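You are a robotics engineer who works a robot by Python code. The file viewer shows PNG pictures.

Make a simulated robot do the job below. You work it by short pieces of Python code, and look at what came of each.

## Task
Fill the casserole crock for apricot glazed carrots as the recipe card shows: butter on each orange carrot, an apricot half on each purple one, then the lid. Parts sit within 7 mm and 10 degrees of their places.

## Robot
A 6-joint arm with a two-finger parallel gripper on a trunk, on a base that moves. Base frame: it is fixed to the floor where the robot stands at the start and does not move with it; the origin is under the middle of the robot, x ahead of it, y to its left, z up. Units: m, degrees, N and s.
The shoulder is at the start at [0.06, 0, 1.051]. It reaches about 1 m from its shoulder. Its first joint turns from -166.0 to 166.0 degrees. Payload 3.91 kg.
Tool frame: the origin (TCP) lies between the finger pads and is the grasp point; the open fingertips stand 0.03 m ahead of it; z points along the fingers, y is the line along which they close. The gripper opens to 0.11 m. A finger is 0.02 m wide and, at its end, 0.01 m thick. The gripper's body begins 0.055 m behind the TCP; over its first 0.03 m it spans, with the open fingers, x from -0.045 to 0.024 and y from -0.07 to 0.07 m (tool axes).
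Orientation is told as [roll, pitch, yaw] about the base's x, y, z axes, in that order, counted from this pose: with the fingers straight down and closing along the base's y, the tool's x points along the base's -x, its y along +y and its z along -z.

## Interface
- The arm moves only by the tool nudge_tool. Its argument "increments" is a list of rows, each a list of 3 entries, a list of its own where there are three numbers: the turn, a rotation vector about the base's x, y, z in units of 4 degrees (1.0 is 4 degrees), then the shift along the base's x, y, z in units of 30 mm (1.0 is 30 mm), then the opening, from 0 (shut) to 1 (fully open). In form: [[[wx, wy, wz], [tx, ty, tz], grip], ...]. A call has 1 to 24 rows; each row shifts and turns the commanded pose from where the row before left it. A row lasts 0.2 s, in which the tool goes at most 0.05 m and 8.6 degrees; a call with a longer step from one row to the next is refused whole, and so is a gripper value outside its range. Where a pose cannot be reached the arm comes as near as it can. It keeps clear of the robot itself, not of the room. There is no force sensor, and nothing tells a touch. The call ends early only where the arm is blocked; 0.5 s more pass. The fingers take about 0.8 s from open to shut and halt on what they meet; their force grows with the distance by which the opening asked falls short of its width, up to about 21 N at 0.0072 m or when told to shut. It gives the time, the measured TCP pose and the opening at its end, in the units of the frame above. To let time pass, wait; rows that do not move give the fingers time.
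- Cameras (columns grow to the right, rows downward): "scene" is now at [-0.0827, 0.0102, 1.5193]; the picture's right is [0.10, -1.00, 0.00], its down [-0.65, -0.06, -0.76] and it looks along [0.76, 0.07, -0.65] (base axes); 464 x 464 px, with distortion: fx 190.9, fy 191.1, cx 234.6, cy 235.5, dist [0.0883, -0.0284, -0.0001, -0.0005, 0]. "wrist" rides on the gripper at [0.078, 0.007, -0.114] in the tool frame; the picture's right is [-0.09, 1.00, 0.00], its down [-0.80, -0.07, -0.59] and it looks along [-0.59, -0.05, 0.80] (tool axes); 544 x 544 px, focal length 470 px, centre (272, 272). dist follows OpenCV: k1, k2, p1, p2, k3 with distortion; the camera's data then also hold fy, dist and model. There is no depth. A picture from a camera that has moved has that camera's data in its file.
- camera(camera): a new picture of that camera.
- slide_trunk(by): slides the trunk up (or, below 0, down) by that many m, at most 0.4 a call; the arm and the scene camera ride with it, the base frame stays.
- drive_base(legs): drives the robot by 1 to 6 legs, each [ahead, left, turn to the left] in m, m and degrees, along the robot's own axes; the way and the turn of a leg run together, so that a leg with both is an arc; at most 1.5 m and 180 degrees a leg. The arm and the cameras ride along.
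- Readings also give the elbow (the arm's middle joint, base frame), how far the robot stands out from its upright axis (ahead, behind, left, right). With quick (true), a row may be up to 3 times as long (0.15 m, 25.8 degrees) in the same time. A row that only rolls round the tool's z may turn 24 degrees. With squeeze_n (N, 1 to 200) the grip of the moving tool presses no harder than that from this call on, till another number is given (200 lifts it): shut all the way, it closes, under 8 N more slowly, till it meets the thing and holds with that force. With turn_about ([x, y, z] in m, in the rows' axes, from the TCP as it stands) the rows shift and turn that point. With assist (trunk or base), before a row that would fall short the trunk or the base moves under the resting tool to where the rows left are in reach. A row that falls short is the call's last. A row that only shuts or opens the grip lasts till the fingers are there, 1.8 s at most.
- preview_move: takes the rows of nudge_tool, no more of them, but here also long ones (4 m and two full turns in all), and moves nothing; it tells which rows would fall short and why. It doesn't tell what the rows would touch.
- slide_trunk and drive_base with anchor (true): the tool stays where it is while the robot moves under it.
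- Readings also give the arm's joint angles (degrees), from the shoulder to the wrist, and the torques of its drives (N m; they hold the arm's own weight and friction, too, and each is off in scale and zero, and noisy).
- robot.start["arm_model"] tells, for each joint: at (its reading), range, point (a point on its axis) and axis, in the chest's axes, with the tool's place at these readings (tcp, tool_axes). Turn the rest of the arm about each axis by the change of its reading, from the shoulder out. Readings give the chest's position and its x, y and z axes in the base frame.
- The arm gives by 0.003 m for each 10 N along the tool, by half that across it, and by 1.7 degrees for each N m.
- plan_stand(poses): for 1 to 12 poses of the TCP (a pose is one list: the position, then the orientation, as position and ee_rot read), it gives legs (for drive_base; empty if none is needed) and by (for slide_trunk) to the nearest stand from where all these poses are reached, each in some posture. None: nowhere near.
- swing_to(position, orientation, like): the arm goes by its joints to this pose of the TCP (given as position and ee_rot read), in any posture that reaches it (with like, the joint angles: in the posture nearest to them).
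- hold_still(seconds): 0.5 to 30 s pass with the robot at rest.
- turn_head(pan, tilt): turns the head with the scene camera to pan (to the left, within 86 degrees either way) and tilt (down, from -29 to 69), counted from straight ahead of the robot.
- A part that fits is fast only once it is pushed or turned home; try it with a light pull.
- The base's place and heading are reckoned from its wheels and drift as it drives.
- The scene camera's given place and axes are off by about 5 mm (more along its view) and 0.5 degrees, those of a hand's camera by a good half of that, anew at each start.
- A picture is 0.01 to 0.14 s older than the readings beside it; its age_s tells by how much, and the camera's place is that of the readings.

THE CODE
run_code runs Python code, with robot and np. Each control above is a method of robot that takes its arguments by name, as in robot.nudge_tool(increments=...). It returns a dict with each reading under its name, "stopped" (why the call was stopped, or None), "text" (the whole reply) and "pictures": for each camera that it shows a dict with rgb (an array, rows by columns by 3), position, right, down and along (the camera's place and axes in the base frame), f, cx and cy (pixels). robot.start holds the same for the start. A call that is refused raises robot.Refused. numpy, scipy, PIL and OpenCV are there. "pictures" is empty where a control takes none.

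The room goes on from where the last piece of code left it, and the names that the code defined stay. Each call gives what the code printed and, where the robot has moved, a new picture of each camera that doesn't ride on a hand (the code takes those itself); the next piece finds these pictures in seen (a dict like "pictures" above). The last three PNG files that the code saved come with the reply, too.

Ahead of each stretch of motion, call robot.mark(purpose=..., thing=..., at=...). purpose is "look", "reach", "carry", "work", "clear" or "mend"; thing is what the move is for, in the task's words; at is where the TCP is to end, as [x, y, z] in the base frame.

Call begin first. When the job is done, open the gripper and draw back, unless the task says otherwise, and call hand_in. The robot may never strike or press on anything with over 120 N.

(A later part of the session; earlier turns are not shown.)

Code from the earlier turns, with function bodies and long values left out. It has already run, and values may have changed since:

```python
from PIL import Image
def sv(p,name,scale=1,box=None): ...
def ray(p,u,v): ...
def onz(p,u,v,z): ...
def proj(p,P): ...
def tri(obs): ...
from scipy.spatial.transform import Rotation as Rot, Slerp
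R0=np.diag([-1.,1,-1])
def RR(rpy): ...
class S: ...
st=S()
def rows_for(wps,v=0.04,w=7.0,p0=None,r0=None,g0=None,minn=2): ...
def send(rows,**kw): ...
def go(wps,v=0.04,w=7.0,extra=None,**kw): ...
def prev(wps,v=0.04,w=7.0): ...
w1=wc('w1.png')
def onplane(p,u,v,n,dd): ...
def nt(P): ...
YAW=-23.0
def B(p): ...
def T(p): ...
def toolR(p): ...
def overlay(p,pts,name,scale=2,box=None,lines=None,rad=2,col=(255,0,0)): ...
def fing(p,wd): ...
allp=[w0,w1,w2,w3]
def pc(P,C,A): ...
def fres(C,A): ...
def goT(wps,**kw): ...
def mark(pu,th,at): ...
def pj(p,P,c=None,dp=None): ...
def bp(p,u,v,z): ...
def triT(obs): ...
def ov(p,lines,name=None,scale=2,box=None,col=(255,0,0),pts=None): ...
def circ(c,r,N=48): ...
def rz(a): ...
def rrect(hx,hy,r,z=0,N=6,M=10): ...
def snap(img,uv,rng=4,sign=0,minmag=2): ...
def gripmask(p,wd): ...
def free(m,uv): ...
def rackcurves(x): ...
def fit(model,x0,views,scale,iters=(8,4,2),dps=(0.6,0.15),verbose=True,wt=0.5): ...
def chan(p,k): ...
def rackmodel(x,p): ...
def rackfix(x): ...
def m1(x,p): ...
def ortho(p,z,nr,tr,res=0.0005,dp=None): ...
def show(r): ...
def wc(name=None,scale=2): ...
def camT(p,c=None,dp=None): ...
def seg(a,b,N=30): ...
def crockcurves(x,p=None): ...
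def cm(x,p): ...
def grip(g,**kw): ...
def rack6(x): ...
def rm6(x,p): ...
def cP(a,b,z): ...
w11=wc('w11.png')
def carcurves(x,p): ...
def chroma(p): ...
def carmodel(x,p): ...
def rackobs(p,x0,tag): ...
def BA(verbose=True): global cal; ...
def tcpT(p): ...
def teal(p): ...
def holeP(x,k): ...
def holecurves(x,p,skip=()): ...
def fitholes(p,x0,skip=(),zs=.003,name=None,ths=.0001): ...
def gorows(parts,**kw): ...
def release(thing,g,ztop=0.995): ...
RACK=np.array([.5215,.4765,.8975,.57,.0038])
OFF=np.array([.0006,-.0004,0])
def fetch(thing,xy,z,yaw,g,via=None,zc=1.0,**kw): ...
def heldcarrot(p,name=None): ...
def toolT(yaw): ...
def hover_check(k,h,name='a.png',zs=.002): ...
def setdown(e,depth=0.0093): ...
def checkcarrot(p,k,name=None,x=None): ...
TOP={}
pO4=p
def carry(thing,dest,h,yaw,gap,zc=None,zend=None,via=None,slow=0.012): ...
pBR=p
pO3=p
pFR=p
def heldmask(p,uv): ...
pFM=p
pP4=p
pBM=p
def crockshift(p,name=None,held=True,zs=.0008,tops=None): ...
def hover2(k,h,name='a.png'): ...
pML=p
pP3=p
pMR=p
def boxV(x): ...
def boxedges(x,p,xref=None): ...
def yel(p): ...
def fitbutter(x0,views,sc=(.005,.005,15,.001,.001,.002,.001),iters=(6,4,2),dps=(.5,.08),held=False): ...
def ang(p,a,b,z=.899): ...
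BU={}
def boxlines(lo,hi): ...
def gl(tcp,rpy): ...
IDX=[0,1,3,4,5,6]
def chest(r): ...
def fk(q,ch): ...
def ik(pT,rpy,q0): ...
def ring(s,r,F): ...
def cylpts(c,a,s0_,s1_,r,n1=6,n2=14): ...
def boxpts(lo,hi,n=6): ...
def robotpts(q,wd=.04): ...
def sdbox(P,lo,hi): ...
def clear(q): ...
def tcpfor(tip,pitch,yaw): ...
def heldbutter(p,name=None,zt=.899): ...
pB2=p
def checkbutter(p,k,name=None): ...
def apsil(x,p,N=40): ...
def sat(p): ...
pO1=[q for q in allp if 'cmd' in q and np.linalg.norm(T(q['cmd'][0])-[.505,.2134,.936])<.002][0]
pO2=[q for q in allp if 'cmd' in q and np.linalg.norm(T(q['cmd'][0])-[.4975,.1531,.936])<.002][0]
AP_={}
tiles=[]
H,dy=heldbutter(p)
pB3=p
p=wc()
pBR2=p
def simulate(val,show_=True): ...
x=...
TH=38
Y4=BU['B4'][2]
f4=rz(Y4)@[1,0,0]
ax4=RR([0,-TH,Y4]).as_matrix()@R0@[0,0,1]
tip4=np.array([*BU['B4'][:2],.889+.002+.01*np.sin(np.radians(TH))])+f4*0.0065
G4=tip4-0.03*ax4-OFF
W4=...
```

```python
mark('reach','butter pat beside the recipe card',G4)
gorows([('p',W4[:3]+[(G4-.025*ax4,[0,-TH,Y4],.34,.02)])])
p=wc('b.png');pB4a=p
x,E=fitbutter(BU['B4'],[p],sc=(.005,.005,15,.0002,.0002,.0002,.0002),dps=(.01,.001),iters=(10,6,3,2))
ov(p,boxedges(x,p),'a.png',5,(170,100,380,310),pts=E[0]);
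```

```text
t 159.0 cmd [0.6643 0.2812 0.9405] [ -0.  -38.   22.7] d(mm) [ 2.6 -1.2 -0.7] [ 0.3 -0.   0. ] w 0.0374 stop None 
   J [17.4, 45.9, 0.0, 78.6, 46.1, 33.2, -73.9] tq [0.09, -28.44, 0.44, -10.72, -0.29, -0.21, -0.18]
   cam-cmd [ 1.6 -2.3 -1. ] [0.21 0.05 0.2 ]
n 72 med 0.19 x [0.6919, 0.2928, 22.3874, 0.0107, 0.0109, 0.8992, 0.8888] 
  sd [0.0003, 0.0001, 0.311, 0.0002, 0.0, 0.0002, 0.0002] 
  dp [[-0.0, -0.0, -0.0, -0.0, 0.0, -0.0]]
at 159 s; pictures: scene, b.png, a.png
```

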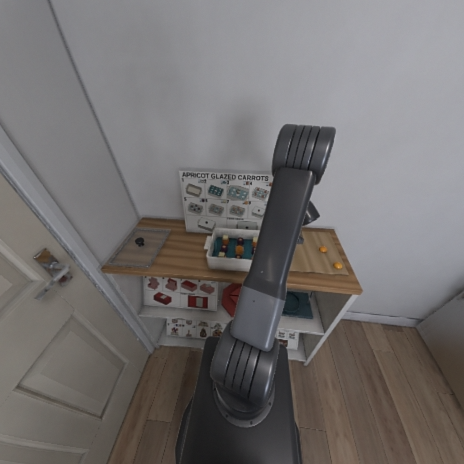

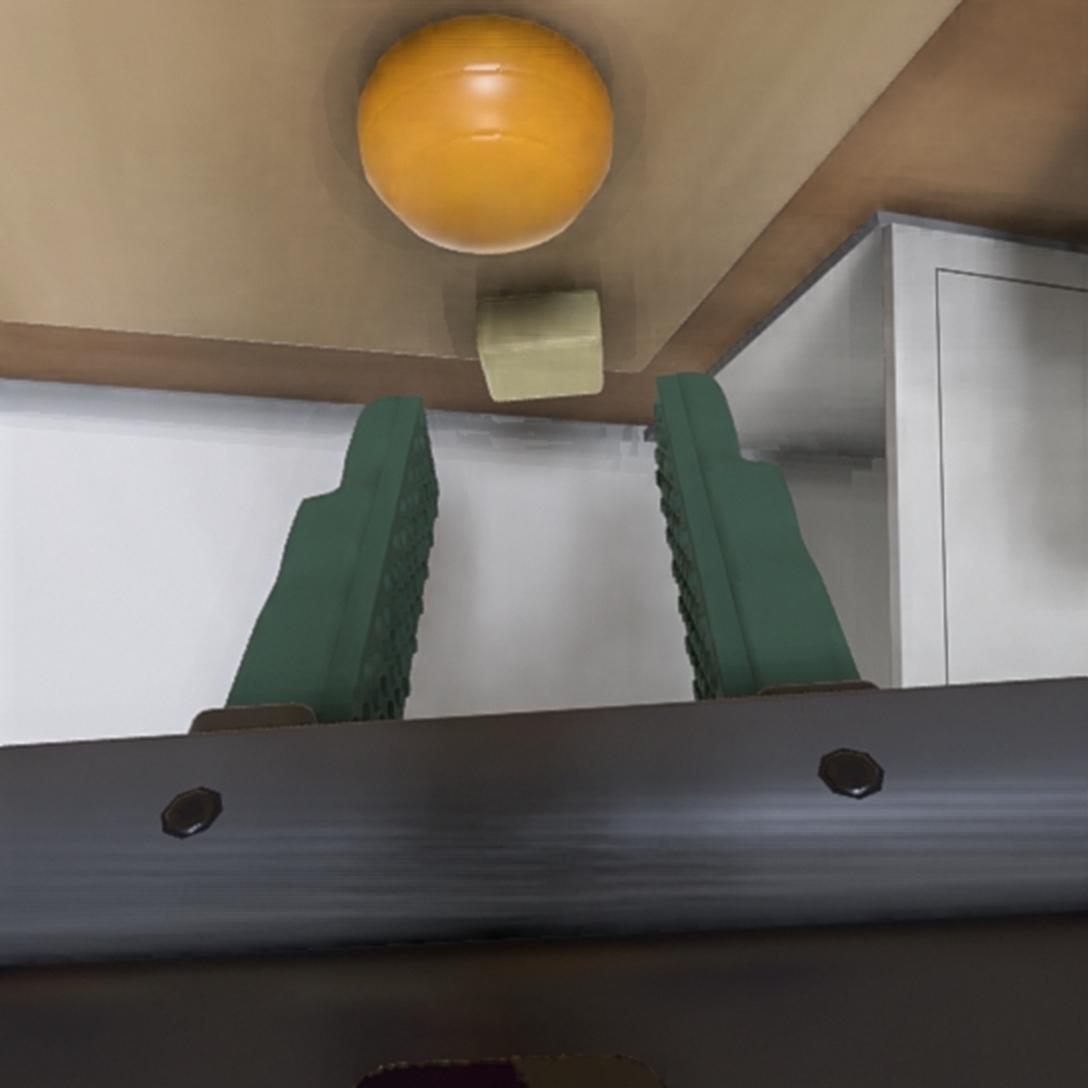

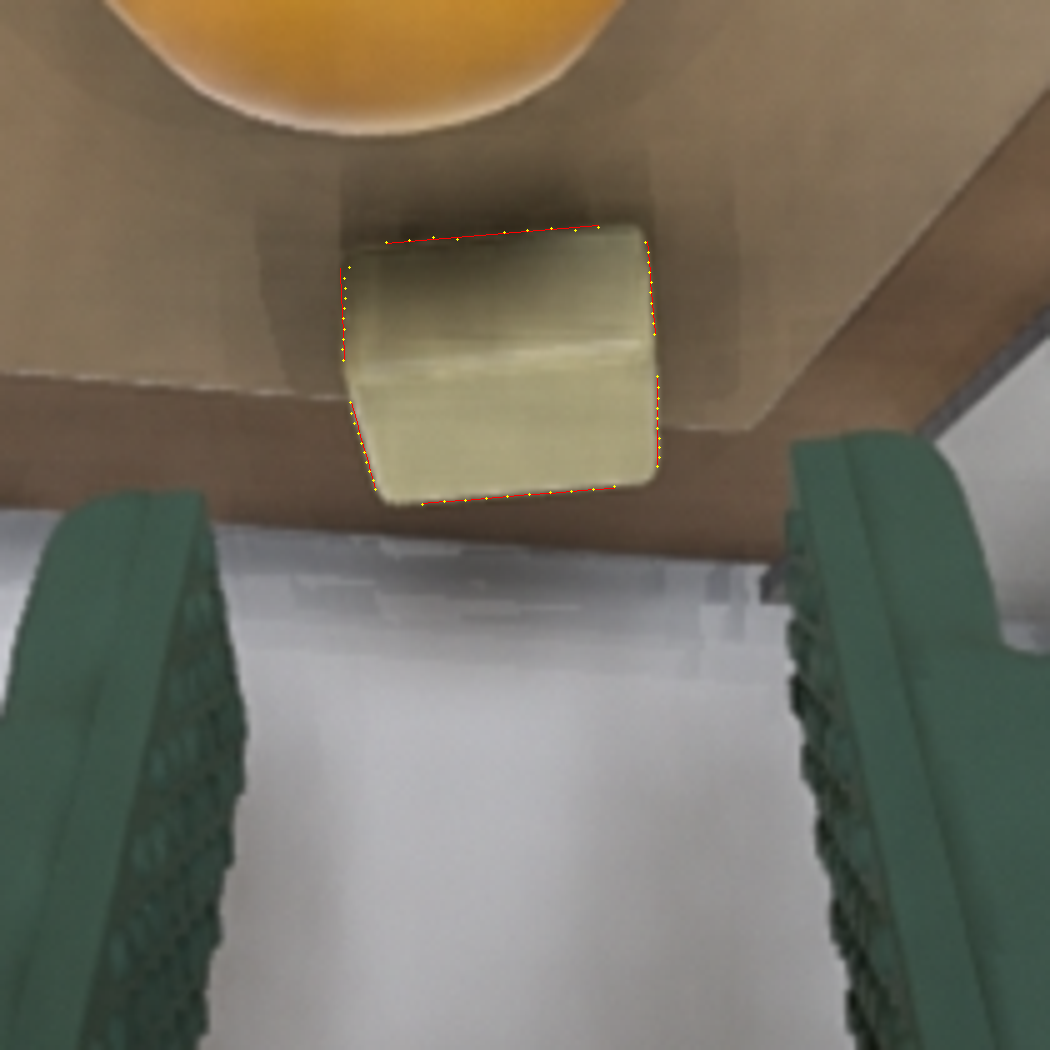

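```python
G4b=G4+f4*.001+rz(Y4)@[0,.0005,0]+[0,0,.0002]
gorows([('p',[(G4b,[0,-TH,Y4],.34,.012)]),('g',0.0)])
p=wc('b.png');pB4b=p
x,E=fitbutter(BU['B4'],[p],sc=(.005,.0005,3,.0001,.0001,.0002,.0002),dps=(.01,.001),iters=(10,6,3,2))
ov(p,boxedges(x,p),'a.png',5,(170,100,380,310),pts=E[0]);
o,Rt=tcpT(p);print(o,Rt.T@(np.array([x[0],x[1],.889])-o))
```

```text
t 162.2 cmd [0.6793 0.288  0.921 ] [ -0.  -38.   22.7] d(mm) [ 1.3 -1.3 -0.6] [ 0.5 -0.4 -0.1] w 0.0212 stop None 
   J [16.5, 48.9, 0.0, 76.6, 47.6, 31.9, -74.8] tq [-0.03, -26.93, 0.48, -9.86, -0.46, -0.01, -0.15]
   cam-cmd [ 0.9 -2.7 -1.7] [ 0.51 -0.31  0.19]
n 40 med 0.12 x [0.6921, 0.2925, 19.9789, 0.0108, 0.0109, 0.8993, 0.8889] 
  sd [0.0003, 0.0002, 1.0155, 0.0001, 0.0001, 0.0001, 0.0002] 
  dp [[-0.0, -0.0, -0.0, -0.0, 0.0, -0.0]]
[0.67971846 0.28758769 0.9210599 ] [ 0.00941048 -0.00041138  0.03342245]
at 162 s; pictures: scene, b.png, a.png
```

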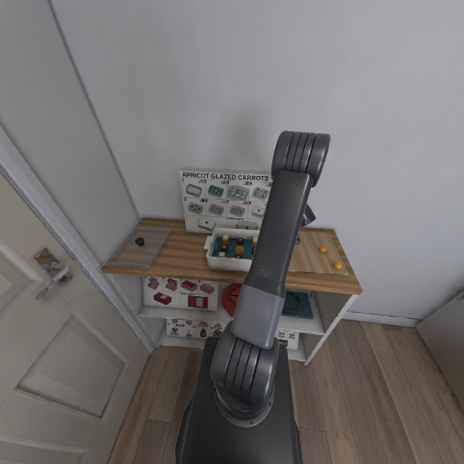

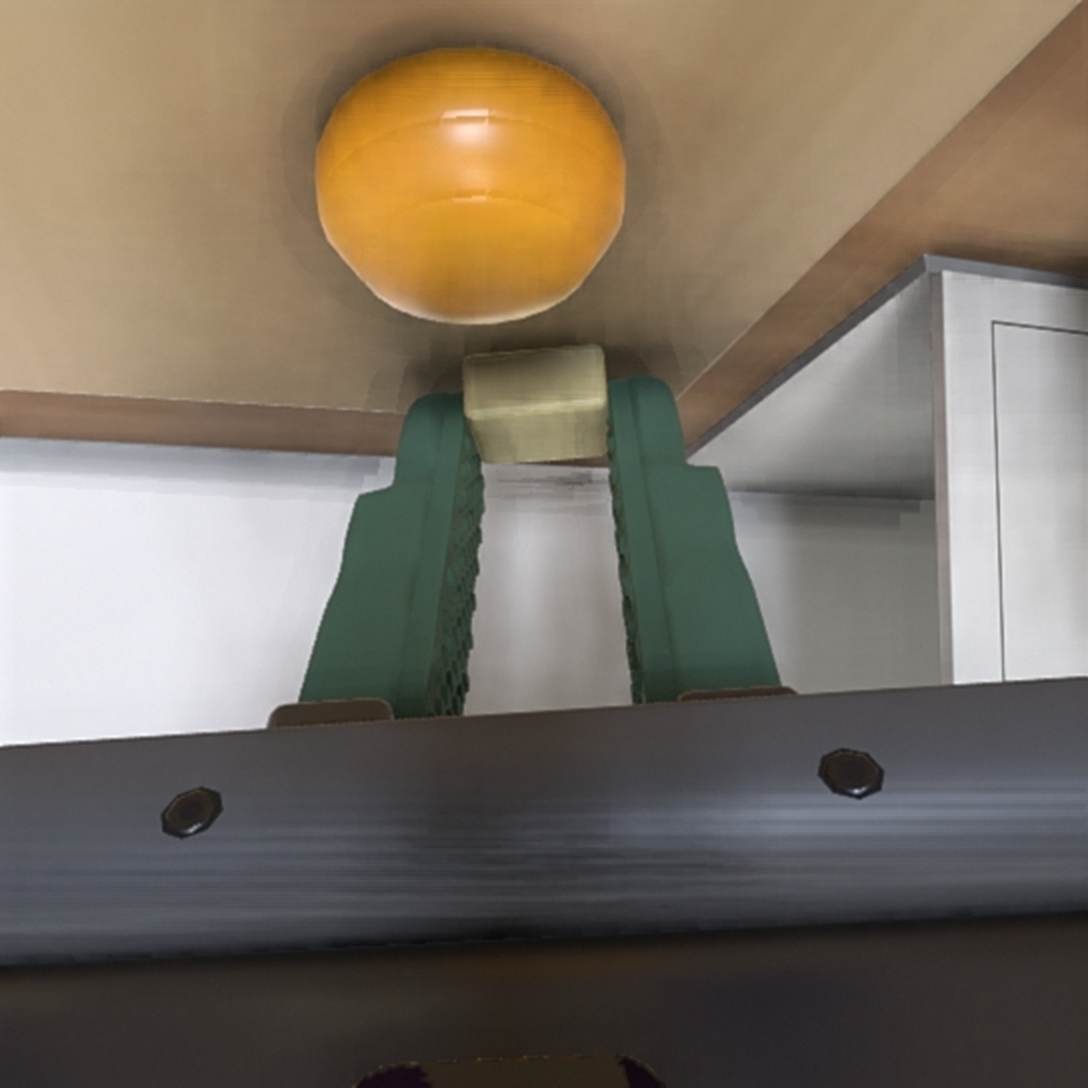

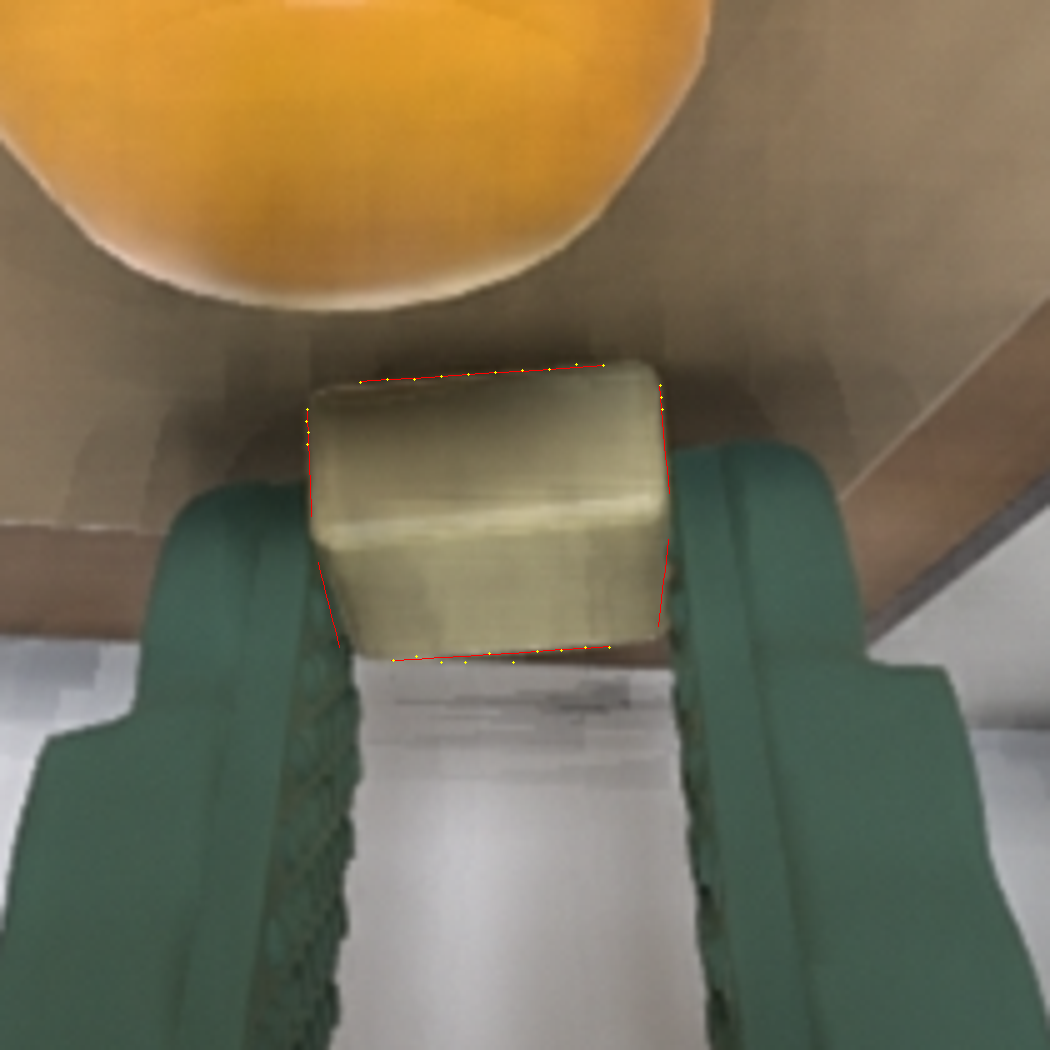

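```python
print(checkcarrot(pFM,(-1,-1)),checkcarrot(pML,(-1,-1)),checkcarrot(pMR,(-1,-1)))
Y5=90.9;f5=rz(Y5)@[1,0,0]
D5=np.array([.4665,.406,0.9553])-0.012*f5-OFF
W5=[(G4b+[0,0,.012]-.004*f4,[0,-TH,Y4],0,.015),(G4b-.06*ax4+[0,0,.01],[0,-TH,Y4+2],0,.03),([.585,.285,1.005],[0,-TH,42],0),([.482,.38,1.005],[0,-TH,85],0),(D5+[0,0,.028],[0,-TH,Y5],0),(D5+[0,0,.005],[0,-TH,Y5],0,.016)]
simulate(W5)
```

```text
(-1, -1) top [0.4657 0.4064 0.9235 0.015  0.006  0.8885] off mm [-1.5  0.5]
(-1, -1) top [0.4667 0.4078 0.9235 0.0153 0.006  0.8885] off mm [-0.5  1.9]
(-1, -1) top [0.4662 0.4056 0.9235 0.0152 0.006  0.8885] off mm [-1.  -0.4]
[0.46569723 0.40643166 0.92349411] [0.46669179 0.40784226 0.92351699] [0.46620684 0.40555752 0.9235136 ]
[0.677 0.287 0.928] [ 16.  48.  77.  46.  32. -73.] {'card': (0.014, 'body'), 'wall': (0.049, 'body'), 'crock': (0.015, 'body'), 'top': (0.037, 'cam')}
[0.666 0.282 0.948] [ 17.  45.  79.  45.  34. -73.] {'card': (0.03, 'body'), 'crock': (0.033, 'body')}
[0.65  0.276 0.972] [ 18.  42.  80.  44.  36. -73.] {}
[0.628 0.277 0.986] [ 20.  39.  82.  45.  41. -79.] {}
[0.605 0.281 0.996] [ 22.  37.  83.  45.  47. -85.] {}
[0.582 0.287 1.005] [ 23.  36.  84.  45.  52. -91.] {}
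[0.566 0.303 1.005] [ 22.  35.  86.  45.  55. -97.] {}
[0.55  0.318 1.005] [  22.   34.   87.   45.   59. -102.] {}
[0.533 0.333 1.005] [  21.   34.   88.   44.   62. -106.] {}
[0.517 0.348 1.005] [  20.   33.   89.   43.   65. -111.] {}
[0.501 0.363 1.005] [  19.   33.   90.   42.   67. -115.] {}
[0.485 0.378 1.005] [  17.   32.   92.   40.   70. -119.] {}
[0.466 0.394 0.984] [  15.   33.   94.   39.   69. -125.] {}
[0.466 0.394 0.968] [  15.   35.   94.   40.   68. -127.] {'crock': (0.047, 'body')}
[0.466 0.394 0.96 ] [  15.   36.   95.   40.   67. -127.] {'crock': (0.039, 'body')}
15 every row is in reach
at 162 s; pictures: scene
```

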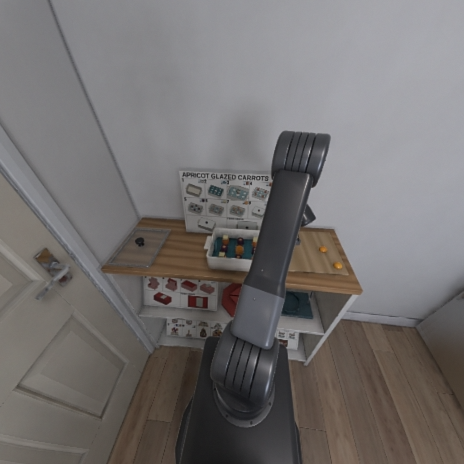

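```python
W5[4]=(D5+[0,0,.036],[0,-TH,Y5],0)
mark('carry','butter pat onto the front right orange carrot',D5)
gorows([('p',W5)])
p=wc('b.png');pB4c=p
o,Rt=tcpT(p);bb=o+Rt@[.0094,0,.0334];print('butter bottom',bb)
xb=[bb[0],bb[1],Y5,.0108,.0108,bb[2]+.01,bb[2]]
ov(p,boxedges(xb,p)+[circ([.4663,.406,.9233],.015)]+[circ(TOP[k],.0062) for k in[(0,-1),(-1,0),(1,0),(0,1)]],'a.png');
```

```text
t 165.9 cmd [0.4661 0.3944 0.9603] [  0.  -38.   90.9] d(mm) [-0.3 -2.2 -1.4] [ 0.1 -0.1 -0. ] w 0.0212 stop None 
   J [15.1, 36.4, 0.0, 94.4, 40.2, 66.9, -127.6] tq [0.18, -21.48, 0.63, -8.93, -0.29, 0.36, -0.18]
   cam-cmd [ 0.5 -1.9 -1.4] [0.17 0.04 0.13]
butter bottom [0.46573882 0.40683799 0.92784395]
at 166 s; pictures: scene, b.png, a.png
```

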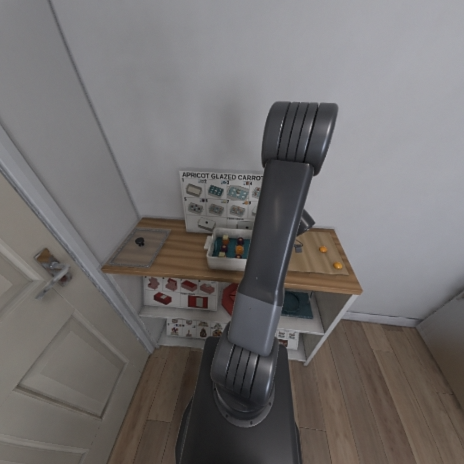

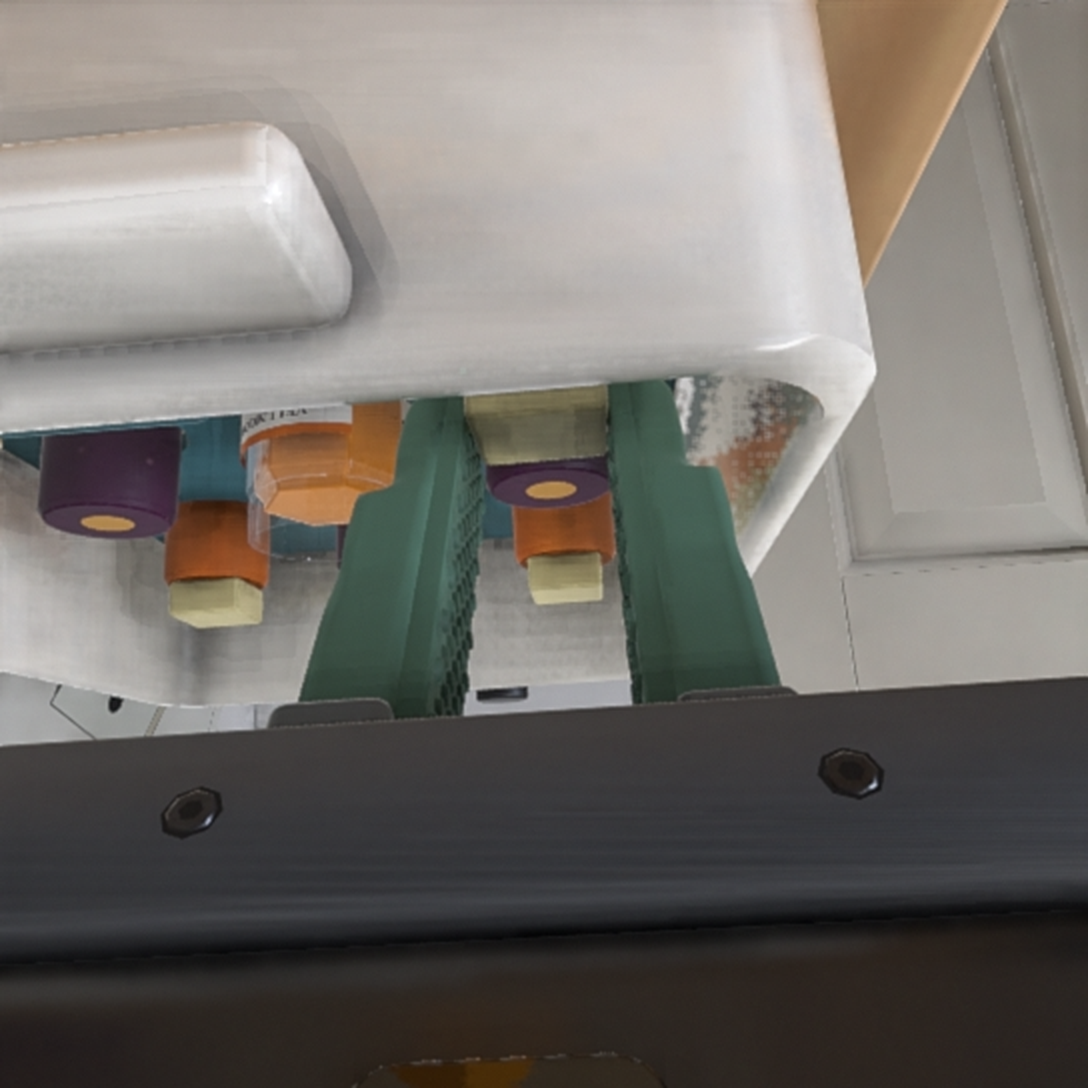

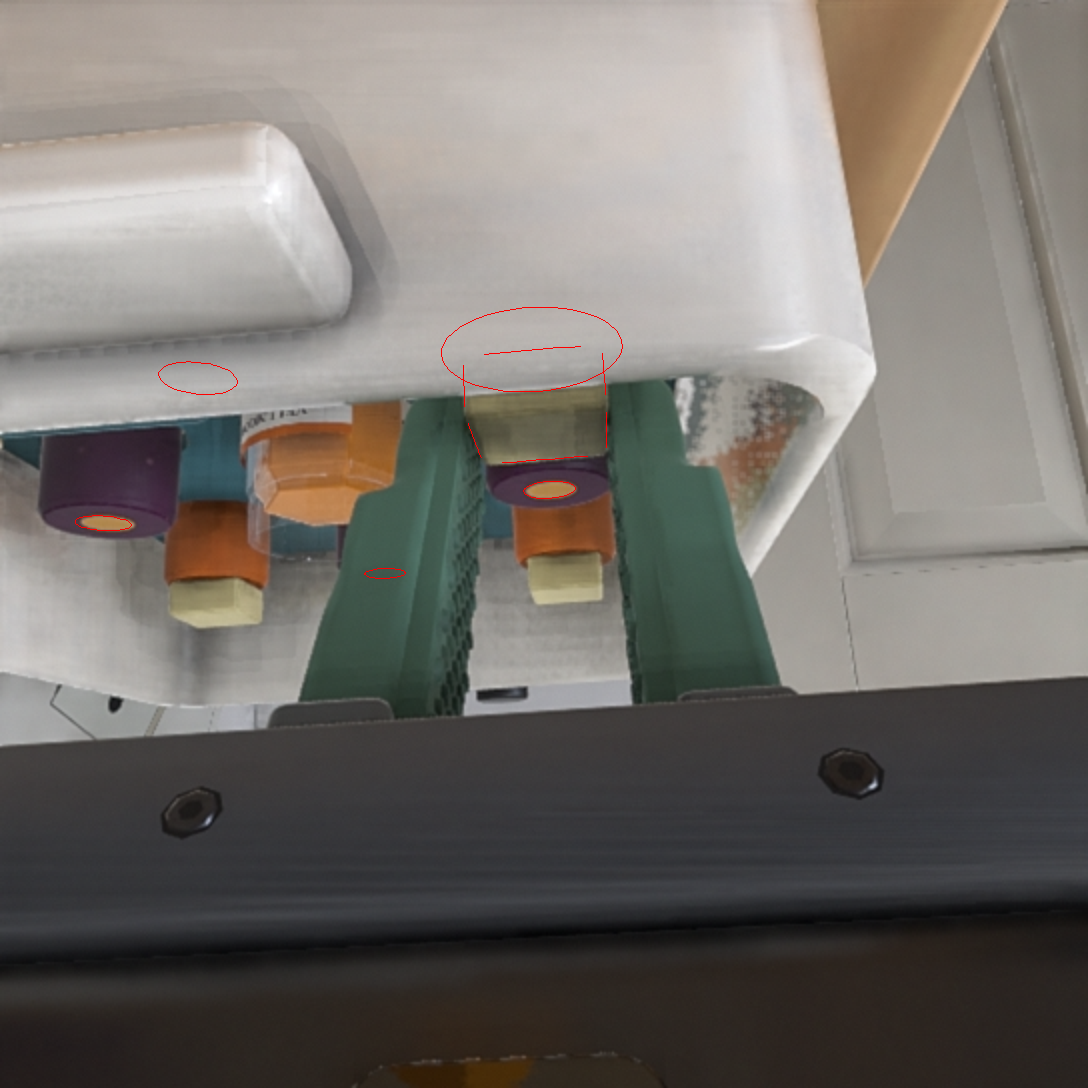

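```python
gorows([('p',[(D5+[.0006,-.0003,0],None,0,.005)])])
release('butter pat on the front right carrot',0.28,1.0)
p=wc('b.png');pFR2=p
for nm,xy,pit,yaw in[('A1',AP_['A1'],0,60),('A1',AP_['A1'],0,45),('A2',AP_['A2'],0,0),('A2',AP_['A2'],-12,0),('A2',AP_['A2'],-16,0),('A2',AP_['A2'],-20,0),('A2',AP_['A2'],-20,10)]:
    q=ik(tcpfor([xy[0],xy[1],.894],pit,yaw),[0,pit,yaw],[10,40,0,80,10,40,-yaw]);print(nm,pit,yaw,q.round(0),clear(q))
for pit in(-16,-20):
    q=ik(tcpfor([.576,.477,.929],pit,0),[0,pit,0],[-10,40,0,80,0,40,0]);print(q.round(0),clear(q))
```

```text
t 166.7 cmd [0.4667 0.3941 0.9553] [  0.  -38.   90.9] d(mm) [ 1.2 -1.3 -1. ] [ 0.1 -0.1 -0. ] w 0.0212 stop None 
   J [15.2, 37.1, 0.0, 94.3, 40.3, 66.5, -128.0] tq [-0.11, -21.91, 0.61, -8.99, -0.27, 0.51, -0.08]
t 168.2 cmd [0.4667 0.3941 1.    ] [  0.  -38.   90.9] d(mm) [ 1.5 -1.4 -0.3] [ 0.2 -0.1 -0. ] w 0.0301 stop None 
   J [15.0, 32.0, 0.0, 92.9, 38.8, 71.4, -123.4] tq [-0.26, -20.06, 0.47, -9.41, -0.2, 0.3, -0.19]
   cam-cmd [ 1.6 -2.  -1.7] [0.01 0.02 0.14]
A1 0 60 [ 12.  38.   0.  97.  -0.  45. -71.] {'crock': (0.029, 'body')}
A1 0 45 [ 12.  38.   0.  97.  -0.  45. -56.] {'crock': (0.029, 'body')}
A2 0 0 [10. 52.  0. 70. -0. 59. -9.] {'card': (0.009, 'body'), 'crock': (0.03, 'body')}
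A2 -12 0 [ 10.  47.   0.  79.   3.  42. -12.] {'card': (0.009, 'body'), 'crock': (0.024, 'body')}
A2 -16 0 [ 11.  46.   0.  82.   5.  36. -13.] {'card': (0.012, 'body'), 'crock': (0.021, 'body')}
A2 -20 0 [ 11.  45.   0.  84.   7.  31. -16.] {'card': (0.017, 'body'), 'crock': (0.018, 'body')}
A2 -20 10 [ 13.  46.   0.  82.  13.  34. -32.] {'card': (0.028, 'body'), 'crock': (0.025, 'body')}
[-15.  35.   0.  98.  -8.  32.  22.] {}
[-15.  34.   0. 102. -13.  25.  27.] {}
at 168 s; pictures: scene, b.png
```

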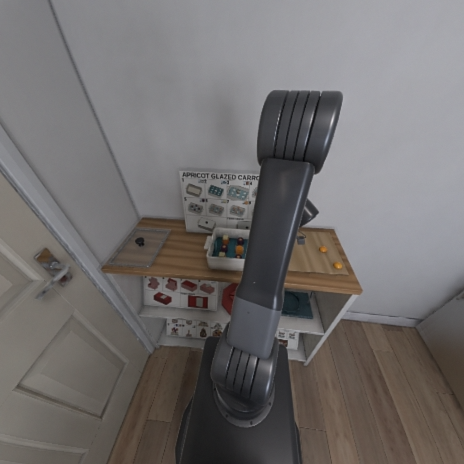

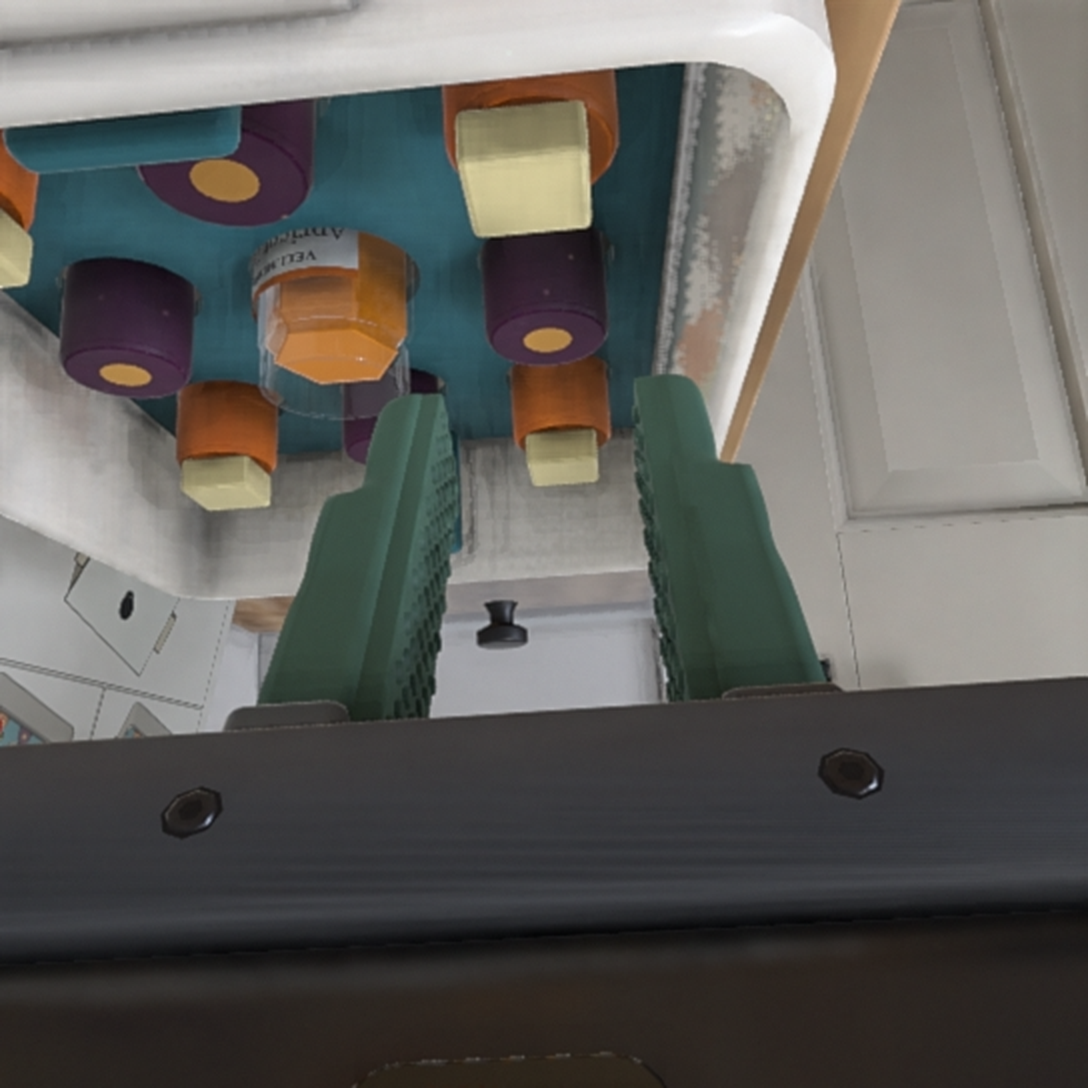

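```python
def heldapr(p,name=None):
    o,Rt=tcpT(p);c=o+Rt@[0,0,.028]
    x,E=fit(lambda x,p:[(apsil(x,p,80),sat(p),0,None)],[c[0],c[1],.8935,.016,.0117],[p],[.005,.005,.0002,.0003,.0003],iters=(10,6,3,2),dps=(.01,.001),verbose=False)
    h=Rt.T@(np.array([x[0],x[1],.889])-o);print('apricot',x.round(4),'bottom in hand',h.round(4))
    if name: ov(p,[apsil(x,p)],name,pts=E[0])
    return h
G=np.array([*AP_['A1'][:2],.9213])-OFF
W=[([.474,.35,1.005],[0,-24,76],.38),([.487,.29,.998],[0,-4,54],.43),(G+[0,0,.05],50,.43),(G,50,.43,.02)]
simulate(W,False)
mark('reach','apricot half',G)
gorows([('p',W),('g',0.0)])
p=wc();H=heldapr(p,'a.png');pA1=p
```

```text
12 every row is in reach
t 172.5 cmd [0.4902 0.2739 0.9213] [ 0.  0. 50.] d(mm) [ 0.7 -0.7 -0.1] [0.3 0.  0.3] w 0.0316 stop None 
   J [11.8, 38.5, 0.0, 97.1, 0.1, 44.6, -61.3] tq [-0.31, -22.64, 0.43, -8.96, -0.84, 0.12, -0.11]
   cam-cmd [ 1.7 -0.9 -0.5] [0.15 0.19 0.16]
apricot [0.4903 0.2743 0.8935 0.016  0.0117] bottom in hand [-0.0003  0.0002  0.0322]
at 173 s; pictures: scene, a.png
```

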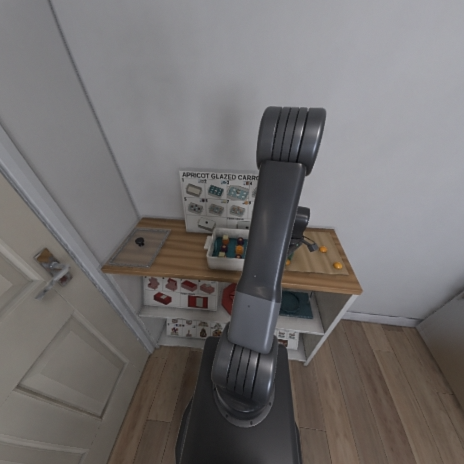

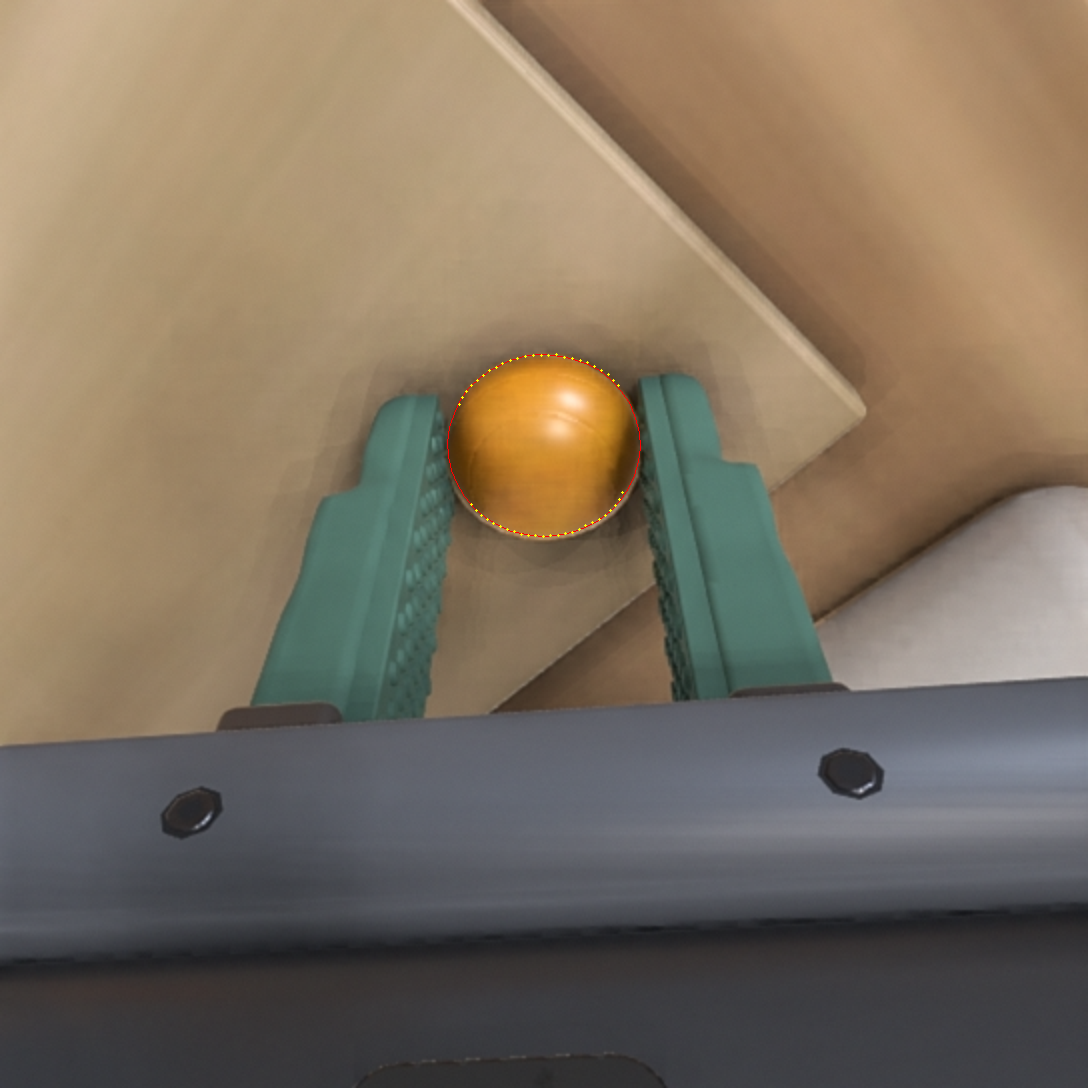

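```python
def checkapr(p,k,name=None):
    c=TOP[k];x,E=fit(lambda x,p:[(apsil(x,p,60),chroma(p),0,None)],[c[0],c[1],.9278,.016,.0117],[p],[.005,.005,.0002,.0002,.0002],iters=(6,3,2),dps=(.01,.001),verbose=False)
    print(k,x.round(4),'off mm',((x[:2]-holeP(RACK,k)[:2])*1000).round(1))
    if name: ov(p,[apsil(x,p)],name,pts=E[0])
H[1]=0
carry('apricot half onto the right purple carrot',TOP[(0,-1)]+[-.0002,.0004,0],H,45,-0.0005)
p=wc('b.png')
assert p['wd']>0.028
release('apricot half on the right purple carrot',0.40,1.0)
p=wc();checkapr(p,(0,-1),'a.png');pMR2=p
```

```text
t 174.7 cmd [0.5215 0.4062 0.9551] [ 0.  0. 45.] d(mm) [ 1.5  0.5 -1.5] [ 0.4 -0.1 -0.1] w 0.0316 stop None 
   J [-5.4, 35.4, 0.0, 94.6, 0.5, 50.0, -39.0] tq [-0.46, -21.96, 0.46, -9.14, -0.79, 0.02, -0.19]
   cam-cmd [ 2.5 -0.3 -1. ] [ 0.41  0.08 -0.11]
t 176.4 cmd [0.5215 0.4062 1.    ] [ 0.  0. 45.] d(mm) [ 1.7 -0.4 -0.7] [ 0.4 -0.1 -0.1] w 0.0437 stop None 
   J [-5.4, 31.0, 0.0, 92.4, 0.4, 56.7, -39.0] tq [-0.53, -20.54, 0.54, -11.33, -0.96, 0.06, -0.16]
   cam-cmd [ 2.3 -0.1 -1.5] [ 0.33  0.03 -0.09]
(0, -1) [0.5228 0.4071 0.9279 0.0167 0.0119] off mm [0.6 0.6]
at 176 s; pictures: scene, b.png, a.png
```

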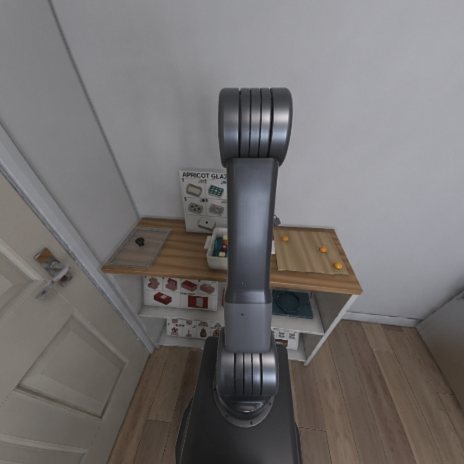

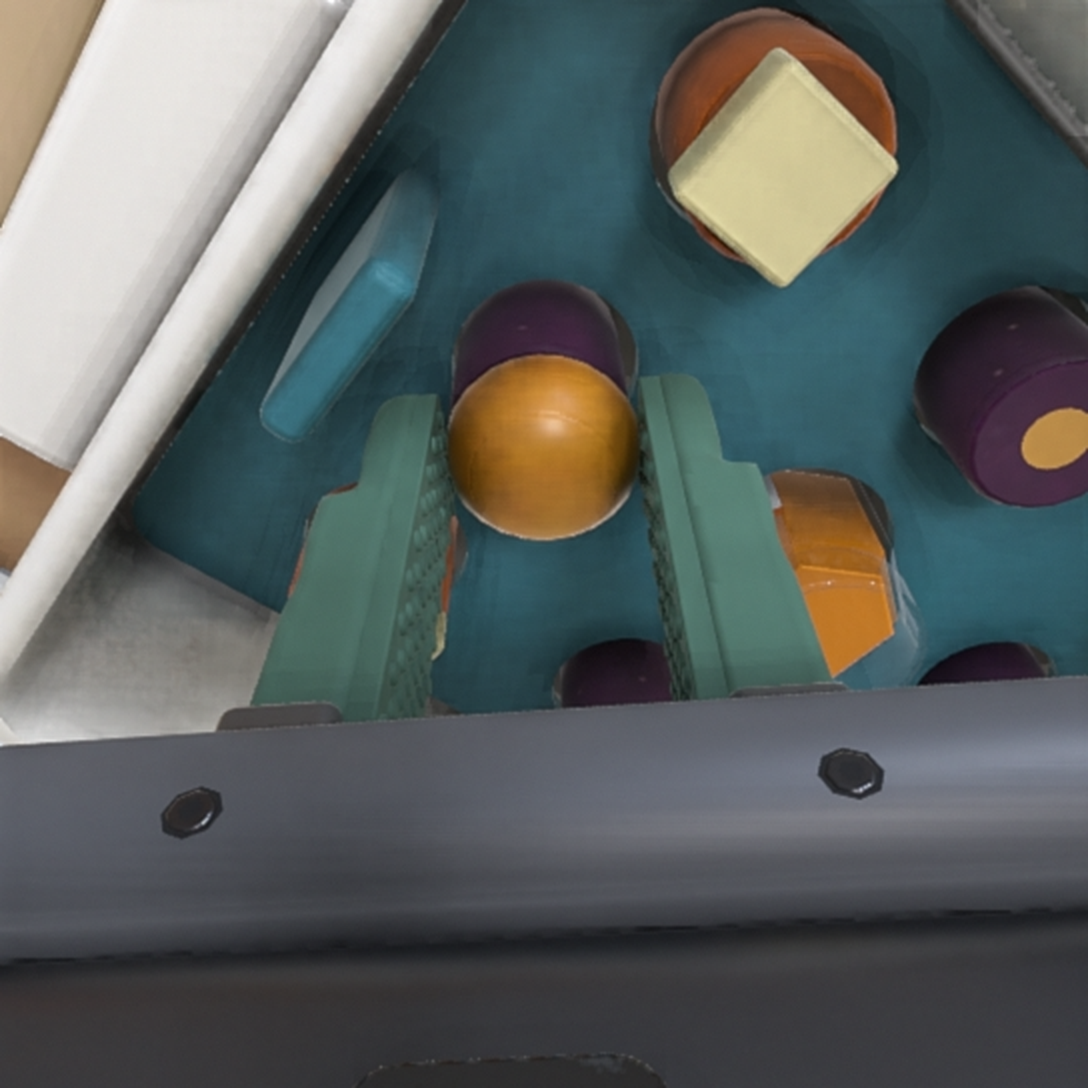

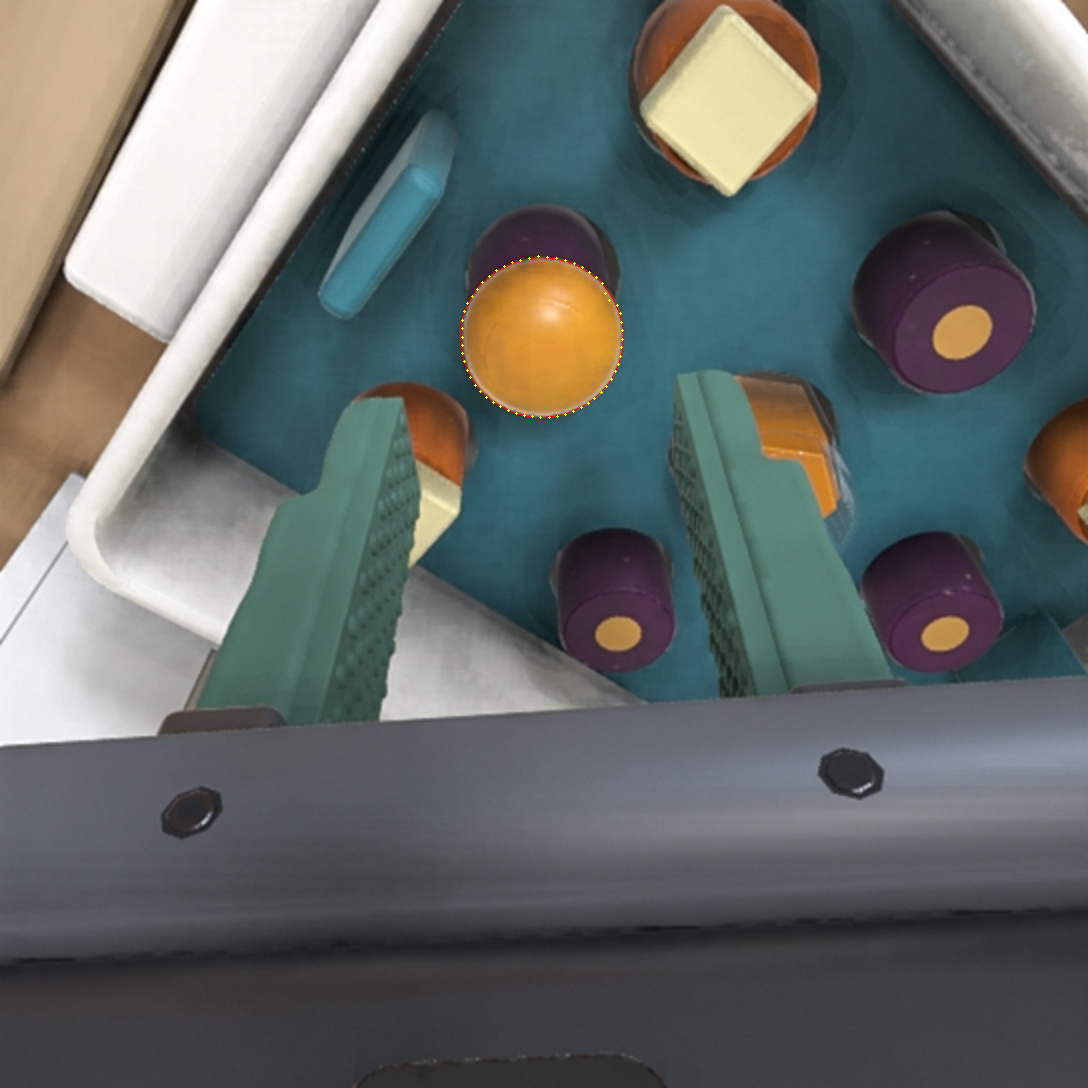

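```python
checkbutter(pMR2,(-1,-1))
TA=16;YA=22;fa=rz(YA)@[1,0,0];axa=RR([0,-TA,YA]).as_matrix()@R0@[0,0,1]
tip=np.array([*AP_['A2'][:2],.889+.0018+.01*np.sin(np.radians(TA))])+fa*.0035
GA=tip-.03*axa-OFF
W=[([.535,.365,1.003],[0,-2,41],.42),([.60,.275,.995],[0,-13,26],.43),(GA-.045*axa,[0,-TA,YA],.43),(GA,[0,-TA,YA],.43,.018)]
simulate(W)
```

```text
n 70 med 0.22 x [0.4674, 0.4056, 1.1325, 0.011, 0.011, 0.9332, 0.9234] 
  sd [0.0, 0.0001, 0.2821, 0.0, 0.0001, 0.0002, 0.0002] 
  dp [[-0.0, 0.0, -0.0, -0.0, 0.0, 0.0]]
(-1, -1) off mm [ 0.2 -0.4] yaw 1.1
[0.527 0.389 1.001] [ -3.  31.  92.   1.  56. -40.] {}
[0.542 0.355 1.002] [  2.  32.  89.   2.  56. -42.] {}
[0.563 0.326 1.   ] [  6.  34.  86.   5.  54. -42.] {}
[0.585 0.296 0.997] [ 10.  36.  83.   8.  53. -43.] {}
[0.606 0.271 0.987] [ 13.  39.  80.  11.  50. -43.] {}
[0.623 0.26  0.962] [ 14.  43.  78.  13.  46. -43.] {}
[0.628 0.262 0.946] [ 14.  45.  78.  13.  45. -43.] {'card': (0.045, 'body')}
[0.632 0.264 0.93 ] [ 13.  46.  78.  13.  43. -43.] {'card': (0.037, 'body'), 'crock': (0.04, 'body')}
[0.634 0.265 0.922] [ 13.  47.  78.  13.  42. -43.] {'card': (0.033, 'body'), 'crock': (0.033, 'body')}
9 every row is in reach
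at 176 s; pictures: scene
```

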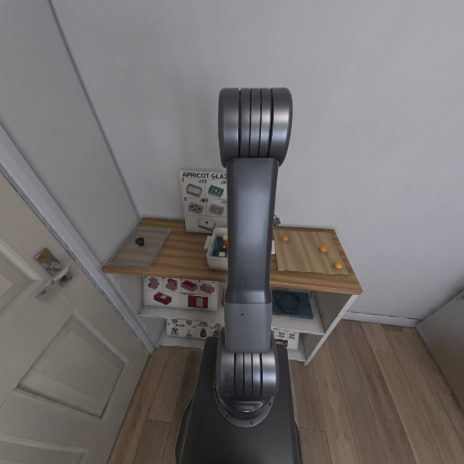

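```python
mark('reach','apricot half',GA)
gorows([('p',W),('g',0.0)])
p=wc();H=heldapr(p,'a.png');pA2=p
YB=15;H[1]=0
DA=TOP[(1,0)]+[.0003,0,-.0005]-RR([0,-TA,YB]).as_matrix()@R0@H-OFF;print(DA)
W=[(GA-.02*axa,[0,-TA,YA],0,.025),(GA-.055*axa,[0,-TA,YA],0),([.585,.29,1.002],[0,-TA,21],0),(DA+[0,-.022,.046],[0,-TA,YB+1],0),(DA+[0,0,.026],[0,-TA,YB],0),(DA,[0,-TA,YB],0,.012)]
simulate(W)
```

```text
t 180.2 cmd [0.6339 0.2647 0.9224] [ -0. -16.  22.] d(mm) [ 1.2 -2.   0. ] [ 0.3 -0.2 -0.1] w 0.0316 stop None 
   J [13.4, 47.4, 0.0, 77.2, 13.9, 42.8, -43.9] tq [0.25, -29.22, 0.26, -10.43, -0.67, -0.18, -0.19]
   cam-cmd [ 1.3 -3.1 -1.6] [ 0.28 -0.13  0.1 ]
apricot [0.6393 0.2661 0.8935 0.0162 0.0112] bottom in hand [0.0043 0.     0.0334]
[0.57043695 0.47648633 0.95625608]
[0.631 0.264 0.933] [ 13.  46.  78.  13.  43. -43.] {'card': (0.038, 'body'), 'crock': (0.042, 'body')}
[0.623 0.26  0.964] [ 14.  43.  78.  13.  47. -43.] {}
[0.604 0.273 0.987] [ 13.  38.  82.  12.  47. -41.] {}
[0.584 0.297 1.002] [ 10.  34.  86.  11.  46. -37.] {}
[0.581 0.334 1.002] [  6.  33.  88.   9.  44. -31.] {}
[0.578 0.37  1.002] [  1.  32.  91.   8.  43. -24.] {}
[0.575 0.407 1.002] [ -3.  31.  92.   5.  41. -17.] {}
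[0.571 0.443 1.002] [-8. 31. 93.  3. 40. -9.] {}
[0.57  0.473 0.985] [-12.  32.  95.   1.  37.  -3.] {}
[0.57  0.476 0.973] [-13.  34.  95.   1.  35.  -2.] {}
[0.57  0.476 0.962] [-13.  35.  96.   1.  33.  -2.] {}
[0.57  0.476 0.956] [-13.  36.  96.   1.  32.  -2.] {}
12 every row is in reach
at 180 s; pictures: scene, a.png
```

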